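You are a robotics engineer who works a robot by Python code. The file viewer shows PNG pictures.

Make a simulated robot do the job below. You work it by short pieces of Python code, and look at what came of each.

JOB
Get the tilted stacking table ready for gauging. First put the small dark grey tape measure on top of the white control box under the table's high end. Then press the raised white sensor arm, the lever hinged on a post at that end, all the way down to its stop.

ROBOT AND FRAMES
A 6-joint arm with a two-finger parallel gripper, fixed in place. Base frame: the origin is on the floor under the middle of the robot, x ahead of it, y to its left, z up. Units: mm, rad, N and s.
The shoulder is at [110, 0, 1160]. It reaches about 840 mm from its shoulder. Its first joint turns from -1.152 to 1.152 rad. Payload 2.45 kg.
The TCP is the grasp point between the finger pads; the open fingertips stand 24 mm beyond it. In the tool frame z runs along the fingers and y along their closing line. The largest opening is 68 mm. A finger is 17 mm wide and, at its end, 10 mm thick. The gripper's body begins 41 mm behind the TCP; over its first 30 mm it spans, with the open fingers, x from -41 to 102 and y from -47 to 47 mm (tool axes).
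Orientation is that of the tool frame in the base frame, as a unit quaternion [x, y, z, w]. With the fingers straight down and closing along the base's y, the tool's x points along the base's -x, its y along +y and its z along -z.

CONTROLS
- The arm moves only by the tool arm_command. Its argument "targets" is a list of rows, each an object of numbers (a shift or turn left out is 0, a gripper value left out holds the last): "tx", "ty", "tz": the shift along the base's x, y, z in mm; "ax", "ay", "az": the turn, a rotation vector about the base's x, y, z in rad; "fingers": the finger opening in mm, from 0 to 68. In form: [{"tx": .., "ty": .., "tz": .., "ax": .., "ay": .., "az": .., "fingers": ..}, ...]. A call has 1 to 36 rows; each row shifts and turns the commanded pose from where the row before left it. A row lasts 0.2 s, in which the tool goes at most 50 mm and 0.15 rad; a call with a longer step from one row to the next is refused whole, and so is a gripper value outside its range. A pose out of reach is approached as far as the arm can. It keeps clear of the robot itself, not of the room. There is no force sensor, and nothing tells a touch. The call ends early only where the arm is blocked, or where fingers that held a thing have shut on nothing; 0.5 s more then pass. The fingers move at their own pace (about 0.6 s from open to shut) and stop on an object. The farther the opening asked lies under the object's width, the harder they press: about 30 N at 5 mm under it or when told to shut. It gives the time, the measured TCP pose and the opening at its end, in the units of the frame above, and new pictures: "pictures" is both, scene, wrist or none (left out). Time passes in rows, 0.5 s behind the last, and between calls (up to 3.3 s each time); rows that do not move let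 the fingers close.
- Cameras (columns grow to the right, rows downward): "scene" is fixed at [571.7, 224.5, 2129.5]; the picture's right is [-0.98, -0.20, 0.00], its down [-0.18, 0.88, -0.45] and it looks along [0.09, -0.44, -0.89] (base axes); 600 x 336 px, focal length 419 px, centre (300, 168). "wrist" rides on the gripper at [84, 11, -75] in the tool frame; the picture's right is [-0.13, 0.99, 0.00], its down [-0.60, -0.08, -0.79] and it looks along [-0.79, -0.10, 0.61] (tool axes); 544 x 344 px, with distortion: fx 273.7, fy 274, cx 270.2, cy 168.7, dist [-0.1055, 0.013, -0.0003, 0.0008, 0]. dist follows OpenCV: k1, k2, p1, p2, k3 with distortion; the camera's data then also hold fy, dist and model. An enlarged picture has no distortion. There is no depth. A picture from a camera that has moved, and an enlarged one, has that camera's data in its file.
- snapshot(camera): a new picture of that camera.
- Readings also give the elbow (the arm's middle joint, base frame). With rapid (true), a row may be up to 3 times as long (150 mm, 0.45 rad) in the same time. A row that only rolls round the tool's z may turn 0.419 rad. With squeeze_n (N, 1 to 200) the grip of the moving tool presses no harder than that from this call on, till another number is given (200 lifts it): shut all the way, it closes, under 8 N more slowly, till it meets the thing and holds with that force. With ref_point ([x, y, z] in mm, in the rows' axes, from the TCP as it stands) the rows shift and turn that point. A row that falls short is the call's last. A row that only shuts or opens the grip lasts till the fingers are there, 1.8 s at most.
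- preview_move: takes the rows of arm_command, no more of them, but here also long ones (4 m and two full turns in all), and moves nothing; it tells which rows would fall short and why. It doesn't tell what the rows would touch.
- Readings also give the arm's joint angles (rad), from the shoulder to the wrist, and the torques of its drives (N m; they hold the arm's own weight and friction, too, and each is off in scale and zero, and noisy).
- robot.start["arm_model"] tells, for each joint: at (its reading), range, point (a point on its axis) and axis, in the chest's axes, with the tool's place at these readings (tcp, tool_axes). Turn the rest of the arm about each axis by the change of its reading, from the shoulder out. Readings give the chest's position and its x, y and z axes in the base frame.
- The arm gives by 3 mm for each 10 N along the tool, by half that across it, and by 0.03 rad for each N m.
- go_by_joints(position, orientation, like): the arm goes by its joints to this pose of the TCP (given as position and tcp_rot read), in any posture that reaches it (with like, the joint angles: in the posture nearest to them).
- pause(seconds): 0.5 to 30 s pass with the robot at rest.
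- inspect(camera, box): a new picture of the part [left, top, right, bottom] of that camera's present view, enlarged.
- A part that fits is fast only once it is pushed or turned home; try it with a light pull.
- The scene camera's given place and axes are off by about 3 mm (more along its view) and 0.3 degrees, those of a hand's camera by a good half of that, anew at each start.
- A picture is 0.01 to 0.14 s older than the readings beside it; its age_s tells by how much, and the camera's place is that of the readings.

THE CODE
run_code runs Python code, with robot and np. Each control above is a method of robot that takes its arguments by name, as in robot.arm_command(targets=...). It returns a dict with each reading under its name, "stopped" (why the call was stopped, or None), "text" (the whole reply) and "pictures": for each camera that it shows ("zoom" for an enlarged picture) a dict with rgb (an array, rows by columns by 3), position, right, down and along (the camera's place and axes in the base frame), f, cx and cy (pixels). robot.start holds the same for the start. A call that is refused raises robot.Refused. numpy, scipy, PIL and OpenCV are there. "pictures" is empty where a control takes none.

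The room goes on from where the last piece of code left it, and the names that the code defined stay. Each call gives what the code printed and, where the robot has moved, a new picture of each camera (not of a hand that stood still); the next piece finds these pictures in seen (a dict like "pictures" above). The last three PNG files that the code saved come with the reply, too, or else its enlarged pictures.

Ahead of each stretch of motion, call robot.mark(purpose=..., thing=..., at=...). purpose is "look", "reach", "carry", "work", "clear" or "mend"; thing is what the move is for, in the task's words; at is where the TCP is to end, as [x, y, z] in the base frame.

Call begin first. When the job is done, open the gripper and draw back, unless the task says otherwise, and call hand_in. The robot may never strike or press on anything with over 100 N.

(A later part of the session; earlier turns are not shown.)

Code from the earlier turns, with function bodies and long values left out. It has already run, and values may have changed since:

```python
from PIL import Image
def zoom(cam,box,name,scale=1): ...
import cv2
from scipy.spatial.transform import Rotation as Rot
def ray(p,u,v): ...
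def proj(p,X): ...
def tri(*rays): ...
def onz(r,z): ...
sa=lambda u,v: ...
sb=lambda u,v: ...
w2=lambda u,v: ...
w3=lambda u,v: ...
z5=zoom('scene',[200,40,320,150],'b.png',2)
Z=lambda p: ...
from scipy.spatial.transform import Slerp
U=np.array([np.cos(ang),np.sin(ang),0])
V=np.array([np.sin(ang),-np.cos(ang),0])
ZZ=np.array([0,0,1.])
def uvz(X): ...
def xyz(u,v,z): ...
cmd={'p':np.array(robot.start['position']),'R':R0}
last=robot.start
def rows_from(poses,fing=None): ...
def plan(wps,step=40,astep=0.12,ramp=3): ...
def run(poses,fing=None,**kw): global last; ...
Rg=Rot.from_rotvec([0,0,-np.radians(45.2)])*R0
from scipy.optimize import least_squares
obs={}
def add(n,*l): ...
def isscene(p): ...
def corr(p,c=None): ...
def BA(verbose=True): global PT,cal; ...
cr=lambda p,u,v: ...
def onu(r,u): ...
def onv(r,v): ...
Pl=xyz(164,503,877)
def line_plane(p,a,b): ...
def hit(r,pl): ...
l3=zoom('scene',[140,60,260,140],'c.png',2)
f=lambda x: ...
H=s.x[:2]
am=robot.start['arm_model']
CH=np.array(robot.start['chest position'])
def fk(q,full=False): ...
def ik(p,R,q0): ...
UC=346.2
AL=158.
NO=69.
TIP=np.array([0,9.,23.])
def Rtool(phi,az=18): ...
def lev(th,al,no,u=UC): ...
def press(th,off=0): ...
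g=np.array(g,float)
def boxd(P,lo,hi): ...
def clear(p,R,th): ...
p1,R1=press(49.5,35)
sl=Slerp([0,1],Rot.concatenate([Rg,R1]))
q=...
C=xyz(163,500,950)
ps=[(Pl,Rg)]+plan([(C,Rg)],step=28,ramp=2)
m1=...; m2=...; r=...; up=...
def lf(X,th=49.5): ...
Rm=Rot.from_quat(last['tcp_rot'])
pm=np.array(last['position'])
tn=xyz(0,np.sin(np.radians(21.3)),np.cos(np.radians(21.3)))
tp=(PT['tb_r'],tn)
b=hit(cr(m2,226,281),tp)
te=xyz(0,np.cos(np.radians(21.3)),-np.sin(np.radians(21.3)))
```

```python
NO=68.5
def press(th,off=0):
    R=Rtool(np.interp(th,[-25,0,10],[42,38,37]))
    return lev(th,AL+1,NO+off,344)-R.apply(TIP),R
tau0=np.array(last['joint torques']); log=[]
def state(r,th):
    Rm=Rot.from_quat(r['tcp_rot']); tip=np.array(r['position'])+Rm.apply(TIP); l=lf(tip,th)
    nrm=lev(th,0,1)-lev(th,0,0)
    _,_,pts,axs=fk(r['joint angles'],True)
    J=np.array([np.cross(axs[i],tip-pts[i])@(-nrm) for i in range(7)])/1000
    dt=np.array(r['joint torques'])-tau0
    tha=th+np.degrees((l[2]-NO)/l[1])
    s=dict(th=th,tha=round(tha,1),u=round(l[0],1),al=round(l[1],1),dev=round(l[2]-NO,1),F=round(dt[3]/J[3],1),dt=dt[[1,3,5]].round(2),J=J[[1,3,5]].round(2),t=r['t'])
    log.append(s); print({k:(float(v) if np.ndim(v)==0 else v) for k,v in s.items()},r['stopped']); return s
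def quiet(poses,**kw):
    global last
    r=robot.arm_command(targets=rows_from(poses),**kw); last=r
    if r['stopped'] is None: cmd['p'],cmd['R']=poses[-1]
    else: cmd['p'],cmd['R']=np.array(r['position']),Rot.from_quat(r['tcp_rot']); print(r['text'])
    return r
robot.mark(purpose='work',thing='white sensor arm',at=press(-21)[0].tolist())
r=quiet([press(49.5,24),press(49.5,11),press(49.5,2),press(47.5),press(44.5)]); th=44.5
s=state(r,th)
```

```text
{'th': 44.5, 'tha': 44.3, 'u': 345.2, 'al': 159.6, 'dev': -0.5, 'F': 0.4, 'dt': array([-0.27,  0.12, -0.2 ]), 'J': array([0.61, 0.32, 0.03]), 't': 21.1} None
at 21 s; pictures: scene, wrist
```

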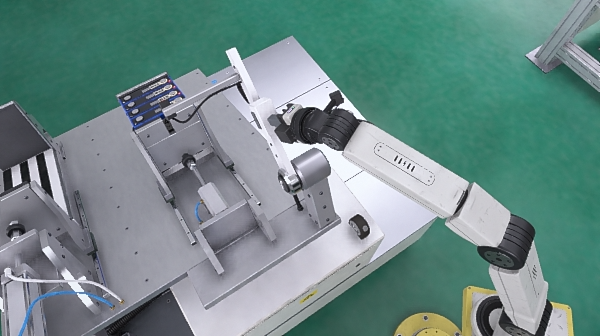

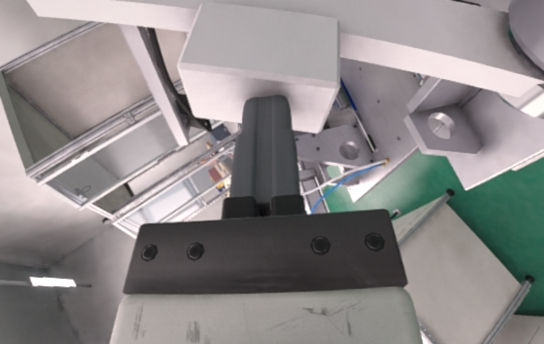

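```python
while th>-24:
    d=float(np.interp(th,[-20,0,20,40],[3.4,4.0,4.8,5.4]))
    r=quiet([press(th-d/2),press(th-d)]); th-=d
    s=state(r,th)
    if r['stopped'] or s['dev']>2.5 or s['F']>9: break
```

```text
{'th': 39.1, 'tha': 39.7, 'u': 345.0, 'al': 159.6, 'dev': 1.8, 'F': 1.4, 'dt': array([-0.19,  0.49, -0.05]), 'J': array([0.64, 0.35, 0.05]), 't': 21.9} None
{'th': 33.727000000000004, 'tha': 34.0, 'u': 344.6, 'al': 160.8, 'dev': 0.7, 'F': 2.5, 'dt': array([-0.04,  0.97,  0.23]), 'J': array([0.67, 0.39, 0.07]), 't': 22.7} None
{'th': 28.515190000000004, 'tha': 28.5, 'u': 346.5, 'al': 160.3, 'dev': -0.1, 'F': 3.0, 'dt': array([-0.39,  1.25,  0.41]), 'J': array([0.7 , 0.41, 0.08]), 't': 23.5} None
{'th': 23.459734300000004, 'tha': 23.8, 'u': 344.2, 'al': 160.0, 'dev': 1.0, 'F': 2.9, 'dt': array([-0.96,  1.24,  0.32]), 'J': array([0.72, 0.43, 0.1 ]), 't': 24.3} None
{'th': 18.555942271000006, 'tha': 18.8, 'u': 343.7, 'al': 160.0, 'dev': 0.6, 'F': 2.2, 'dt': array([-2.14,  1.  ,  0.03]), 'J': array([0.73, 0.45, 0.11]), 't': 25.1} None
{'th': 13.813704580160007, 'tha': 14.4, 'u': 343.6, 'al': 159.8, 'dev': 1.8, 'F': 1.7, 'dt': array([-1.82,  0.79,  0.31]), 'J': array([0.74, 0.46, 0.12]), 't': 26.0} None
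{'th': 9.261156396953606, 'tha': 9.6, 'u': 344.6, 'al': 159.4, 'dev': 1.0, 'F': 2.3, 'dt': array([-2.29,  1.11,  0.22]), 'J': array([0.74, 0.48, 0.13]), 't': 26.8} None
{'th': 4.890710141075462, 'tha': 5.5, 'u': 343.6, 'al': 157.8, 'dev': 1.6, 'F': 2.4, 'dt': array([-2.66,  1.14,  0.25]), 'J': array([0.74, 0.48, 0.14]), 't': 27.7} None
{'th': 0.695081735432443, 'tha': 1.2, 'u': 343.7, 'al': 158.3, 'dev': 1.3, 'F': 1.8, 'dt': array([-3.27,  0.9 ,  0.2 ]), 'J': array([0.74, 0.49, 0.15]), 't': 28.5} None
{'th': -3.332721533984855, 'tha': -3.1, 'u': 342.0, 'al': 157.3, 'dev': 0.5, 'F': 2.0, 'dt': array([-2.6 ,  0.96,  0.23]), 'J': array([0.73, 0.49, 0.16]), 't': 29.3} None
{'th': -7.232739887965309, 'tha': -7.1, 'u': 342.9, 'al': 158.8, 'dev': 0.5, 'F': 0.2, 'dt': array([-3.45,  0.09, -0.01]), 'J': array([0.73, 0.49, 0.16]), 't': 30.2} None
{'th': -11.01575769132635, 'tha': -10.9, 'u': 343.8, 'al': 158.8, 'dev': 0.4, 'F': 2.6, 'dt': array([-3.89,  1.28,  0.45]), 'J': array([0.72, 0.49, 0.17]), 't': 31.0} None
{'th': -14.685284960586559, 'tha': -12.1, 'u': 344.1, 'al': 156.5, 'dev': 7.0, 'F': 6.9, 'dt': array([0.74, 3.37, 0.48]), 'J': array([0.7 , 0.49, 0.17]), 't': 31.7} None
at 32 s; pictures: scene, wrist
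```

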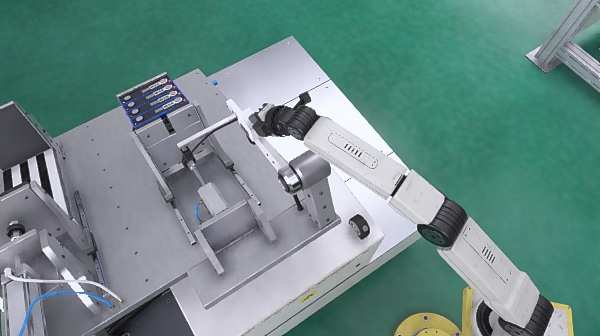

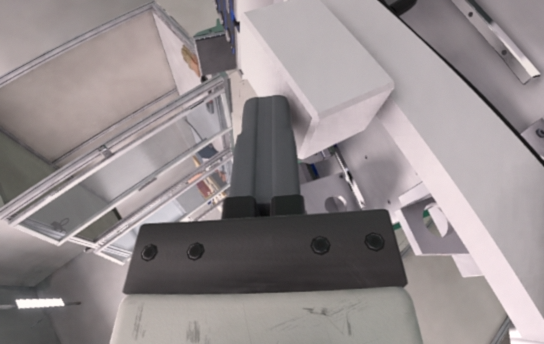

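```python
n1=zoom('scene',[165,85,345,205],'a.png',2)
n2=zoom('wrist',[0,0,544,344],'b.png',2)
n3=zoom('scene',[165,95,285,175],'c.png',2)
print(clear(np.array(last['position']),Rot.from_quat(last['tcp_rot']),-12))
```

```text
a.png (336, 600, 3) {'f': 1174.2, 'cx': 426.0, 'cy': 232.4}
b.png (346, 544, 3) {'f': 230.5, 'cx': 271.0, 'cy': 168.8}
c.png (336, 600, 3) {'f': 1761.3, 'cx': 615.0, 'cy': 306.6}
[ 51.  31.  30.  88. 269.]
at 32 s; pictures: a.png, b.png, c.png
```

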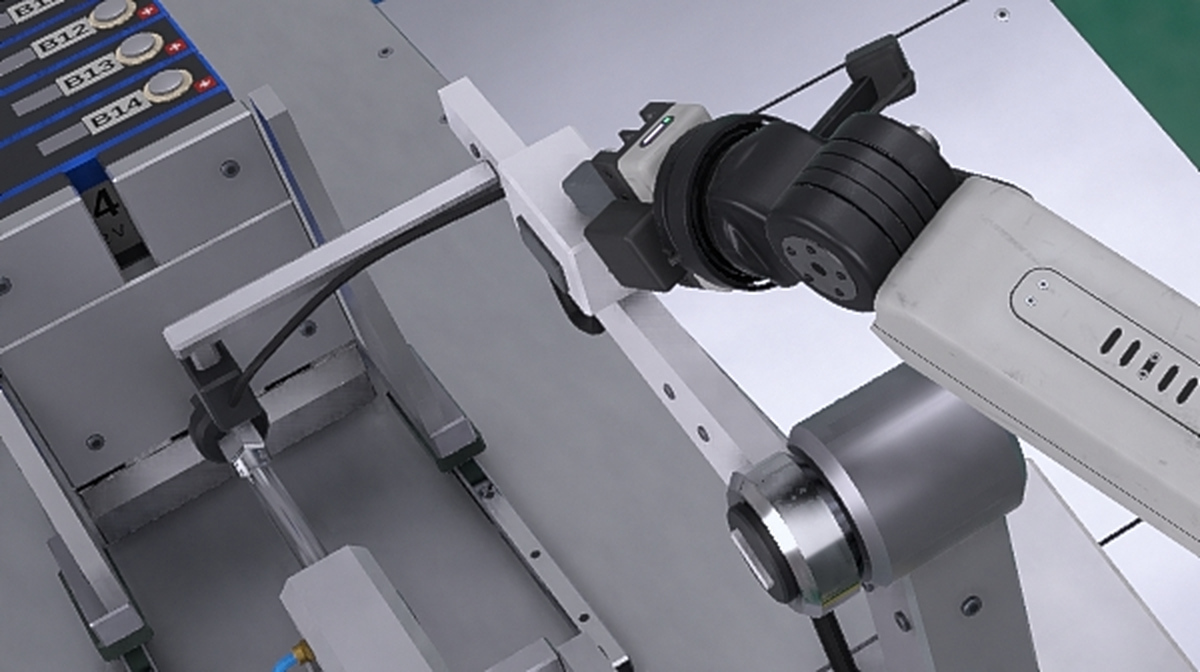

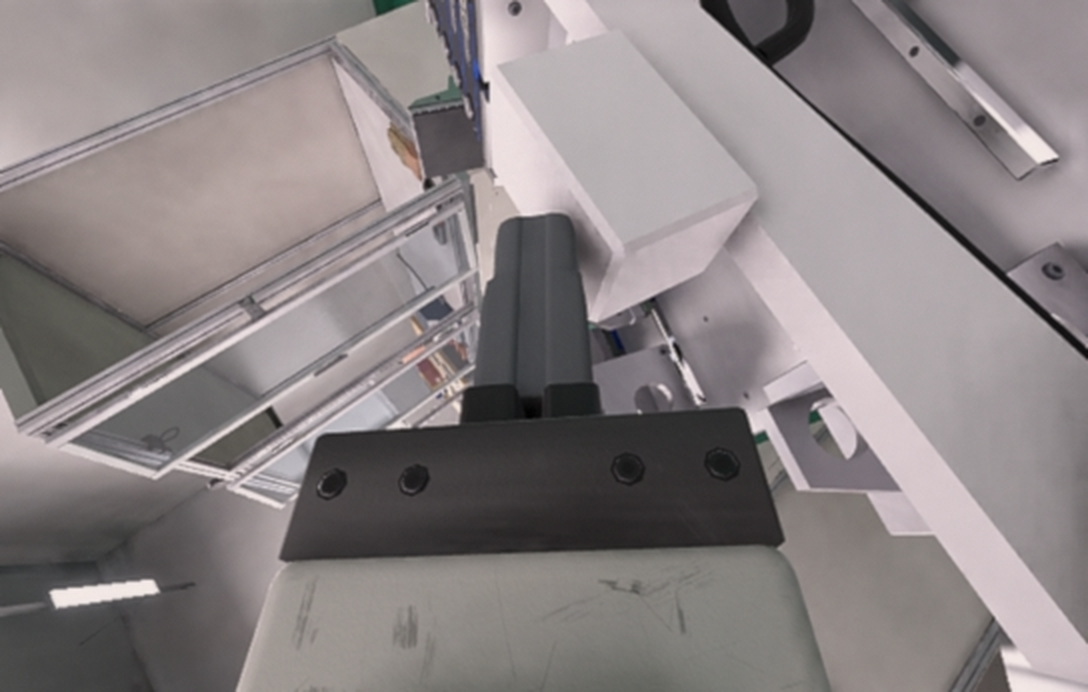

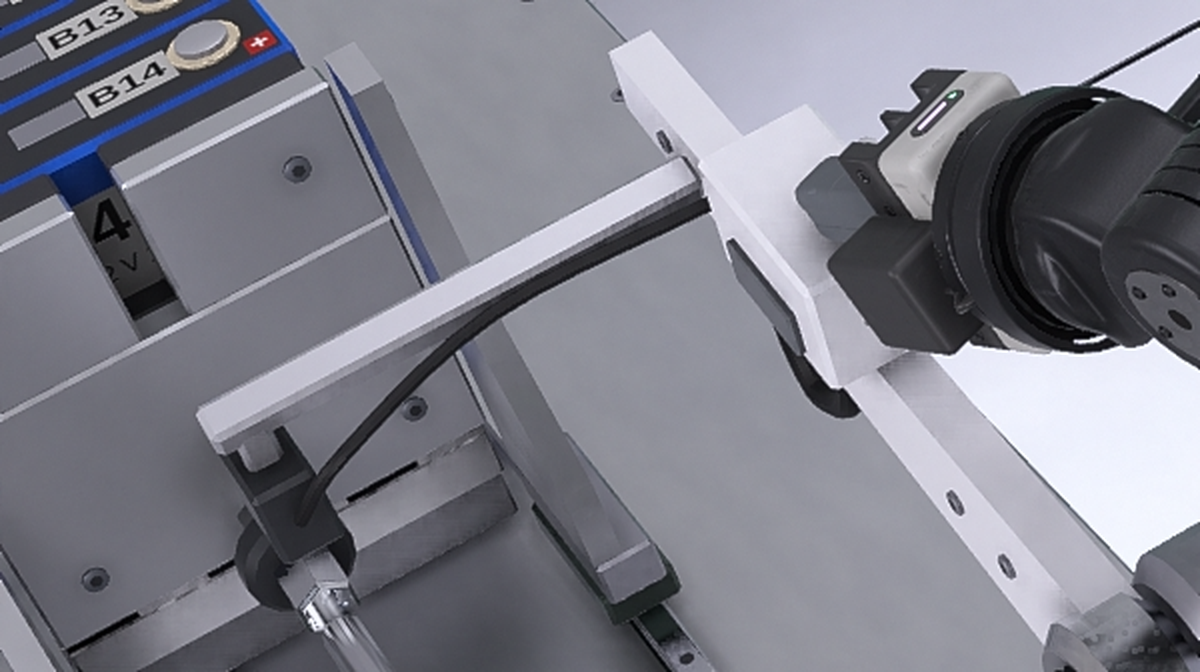

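```python
robot.mark(purpose='work',thing='white sensor arm',at=press(-12.1)[0].tolist())
r=quiet([press(th-1.5),press(th-3)]); th-=3
s=state(r,th)
n4=zoom('scene',[165,95,285,175],'a.png',2)
def shift(a,b,box):
    x0,y0,x1,y1=box; ga=cv2.cvtColor(a['rgb'],cv2.COLOR_RGB2GRAY); gb=cv2.cvtColor(b['rgb'],cv2.COLOR_RGB2GRAY)
    p0=np.array([[[(x0+x1)/2,(y0+y1)/2]]],np.float32)
    p1,_,_=cv2.calcOpticalFlowPyrLK(ga,gb,p0,None,winSize=(x1-x0,y1-y0),maxLevel=1); return (p1-p0).ravel()
print(shift(n3,n4,(92,198,116,222)),shift(n3,n4,(312,8,336,32)))
print('px per deg',proj(corr(n3),lev(-13,277,9,527))-proj(corr(n3),lev(-12,277,9,527)),proj(corr(n3),lev(-12,277,9,527))*2)
```

```text
{'th': -17.685284960586557, 'tha': -12.6, 'u': 343.8, 'al': 152.1, 'dev': 13.5, 'F': 16.1, 'dt': array([9.32, 7.85, 1.58]), 'J': array([0.69, 0.49, 0.18]), 't': 32.3} None
a.png (336, 600, 3) {'f': 1761.3, 'cx': 615.0, 'cy': 306.6}
[-0.013 -0.001] [-0.021 -0.02 ]
px per deg [[2.587 4.854]] [[195.289 406.211]]
at 32 s; pictures: scene, wrist, a.png
```

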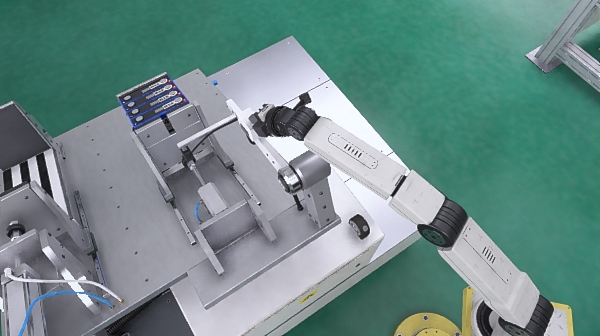

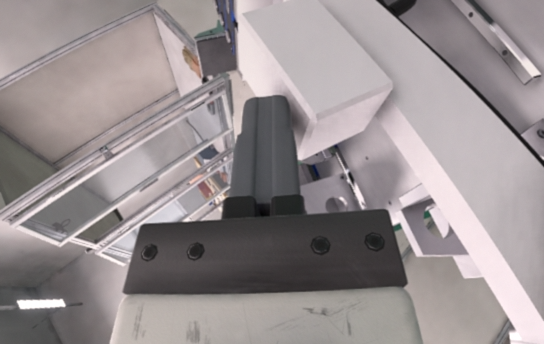

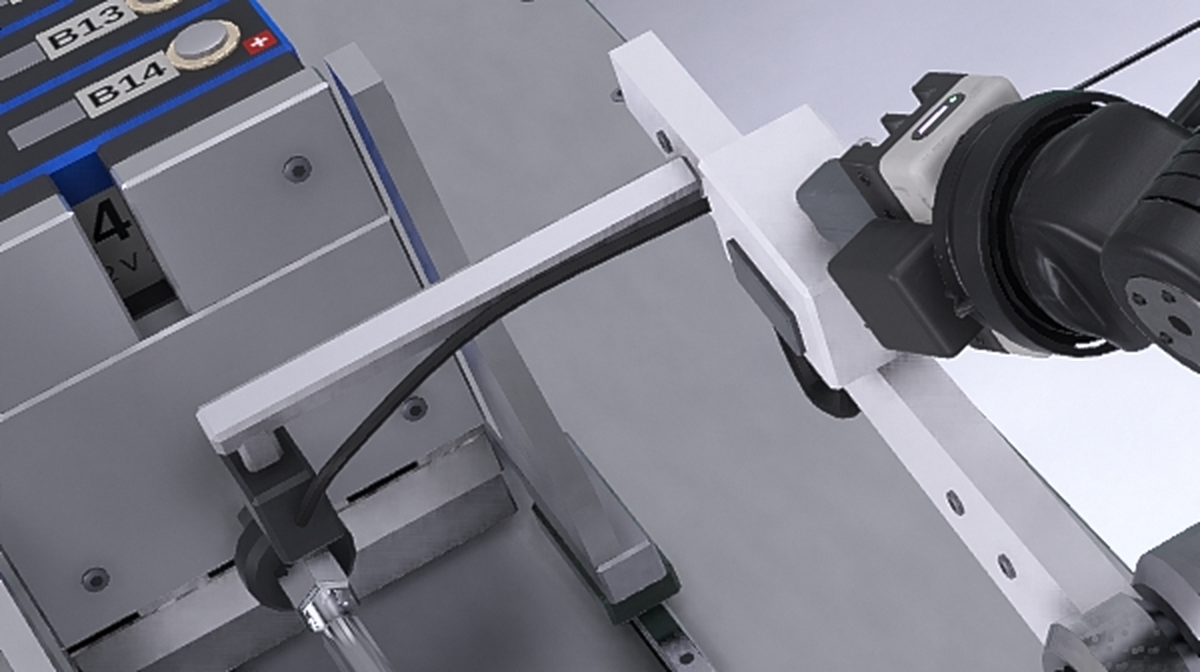

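```python
E=xyz(305,625,1420); RE=cmd['R']
ps=plan([(lev(-2,AL,NO,344)-RE.apply(TIP),RE),(E,RE)],step=35)
fing=[0 if lf(p+R.apply(TIP),-12.3)[2]<NO+50 else 68 for p,R in ps]; print(fing,[lf(p+R.apply(TIP),-12.3).round() for p,R in ps])
pv=robot.preview_move(targets=rows_from(ps))['text']; print(pv)
if 'every row' in pv:
    robot.mark(purpose='clear',thing='white sensor arm',at=E.tolist())
    r=run(ps,fing)
    n5=zoom('scene',[165,95,285,175],'a.png',2)
    print(shift(n4,n5,(92,198,116,222)),shift(n4,n5,(312,8,336,32)))
    n6=zoom('scene',[310,190,410,256],'b.png',2)
```

```text
[0, 0, 0, 68, 68, 68, 68, 68, 68] [array([344., 161.,  64.]), array([344., 151.,  84.]), array([344., 134., 107.]), array([341., 113., 127.]), array([336.,  88., 145.]), array([328.,  58., 159.]), array([319.,  25., 169.]), array([312.,   1., 173.]), array([309., -12., 174.])]
every row is in reach
t: 34.5
position: [657.0, -230.1, 1419.0]
tcp_rot: [-0.474, 0.776, -0.357, 0.216]
width: 68.4
joint angles: [0.372, 0.318, 0.0, 1.094, -0.105, 0.874, -1.436]
joint torques: [-0.61, -8.75, 0.55, -5.27, -0.18, -0.59, -0.18]
elbow: [226.5, -45.5, 1451.7]
joints allow a turn about the tool's z of: [4.363, -1.571]
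chest position: [109.8, 0.2, 1160.4]
chest axes: [[1.0, 0.0, 0.0], [0.0, 1.0, 0.0], [0.0, 0.0, 1.0]]
stopped None cmd [ 656.815 -228.568 1420.   ] uvz [ 304.052  626.217 1419.   ]
a.png (336, 600, 3) {'f': 1761.3, 'cx': 615.0, 'cy': 306.6}
[ 0.492 -0.203] [-4.806  3.929]
b.png (336, 600, 3) {'f': 2134.9, 'cx': -5.5, 'cy': -112.0}
at 34 s; pictures: scene, wrist, a.png, b.png
```

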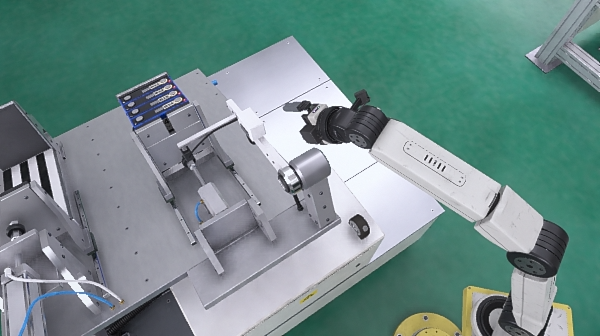

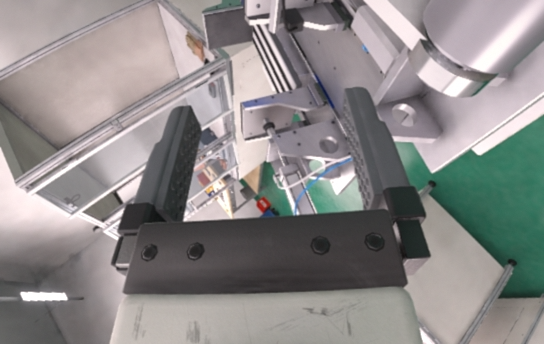

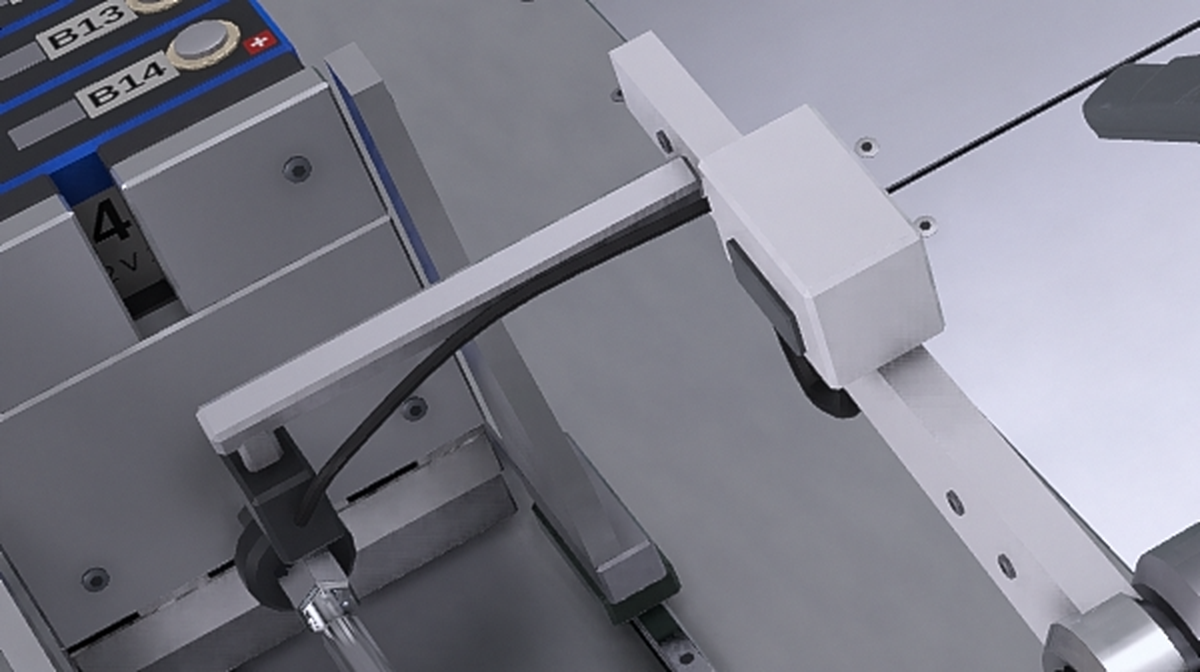

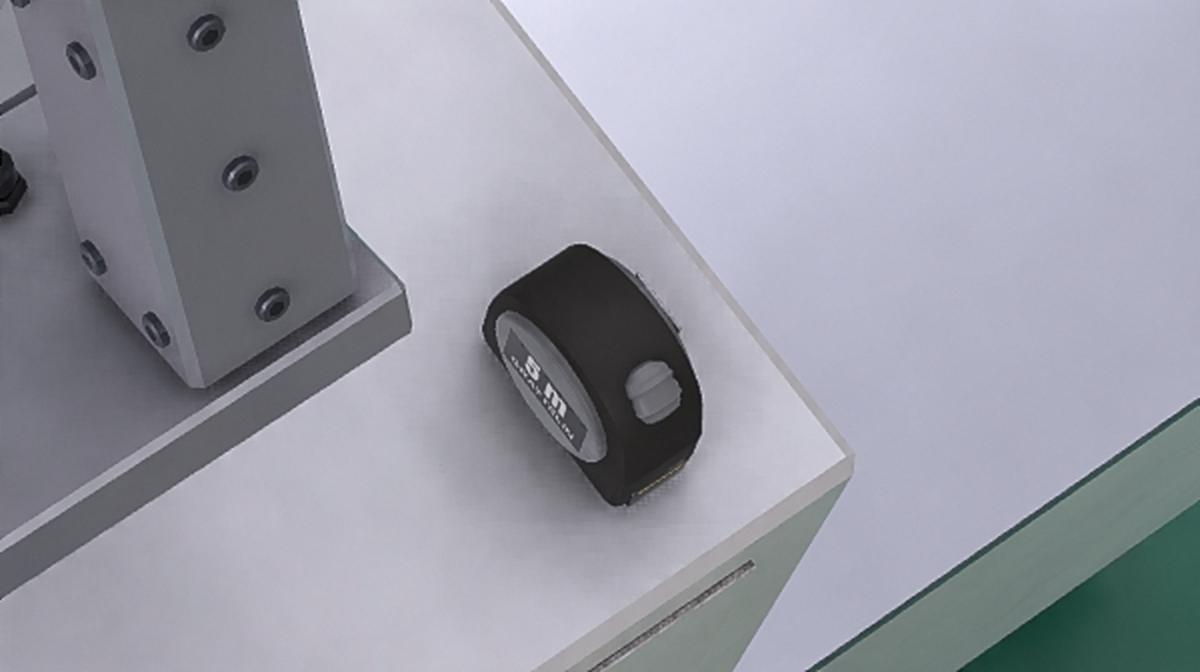

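```python
n7=robot.inspect(camera='scene',box=[165,95,285,175])['pictures']['zoom']
ga=cv2.cvtColor(n4['rgb'],cv2.COLOR_RGB2GRAY); gb=cv2.cvtColor(n7['rgb'],cv2.COLOR_RGB2GRAY)
for x0,y0,x1,y1 in((92,198,120,226),(312,10,340,38),(355,112,400,170)):
    m=cv2.matchTemplate(gb[y0-8:y1+8,x0-8:x1+8],ga[y0:y1,x0:x1],cv2.TM_CCOEFF_NORMED); _,mx,_,loc=cv2.minMaxLoc(m); print(np.array(loc)-8,round(mx,3))
```

```text
[0 0] 0.999
[0 0] 0.999
[0 0] 0.981
at 34 s; pictures: 074_zoom.png
```

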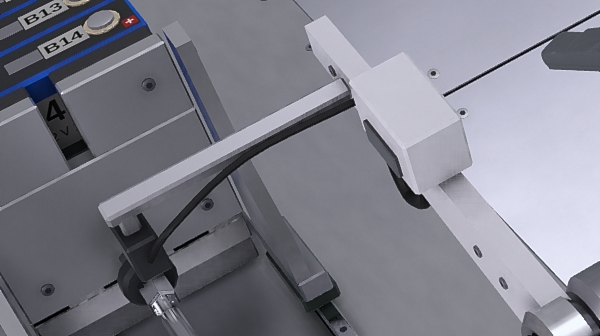

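Request:
hand_in()

```text
Handed in.
```

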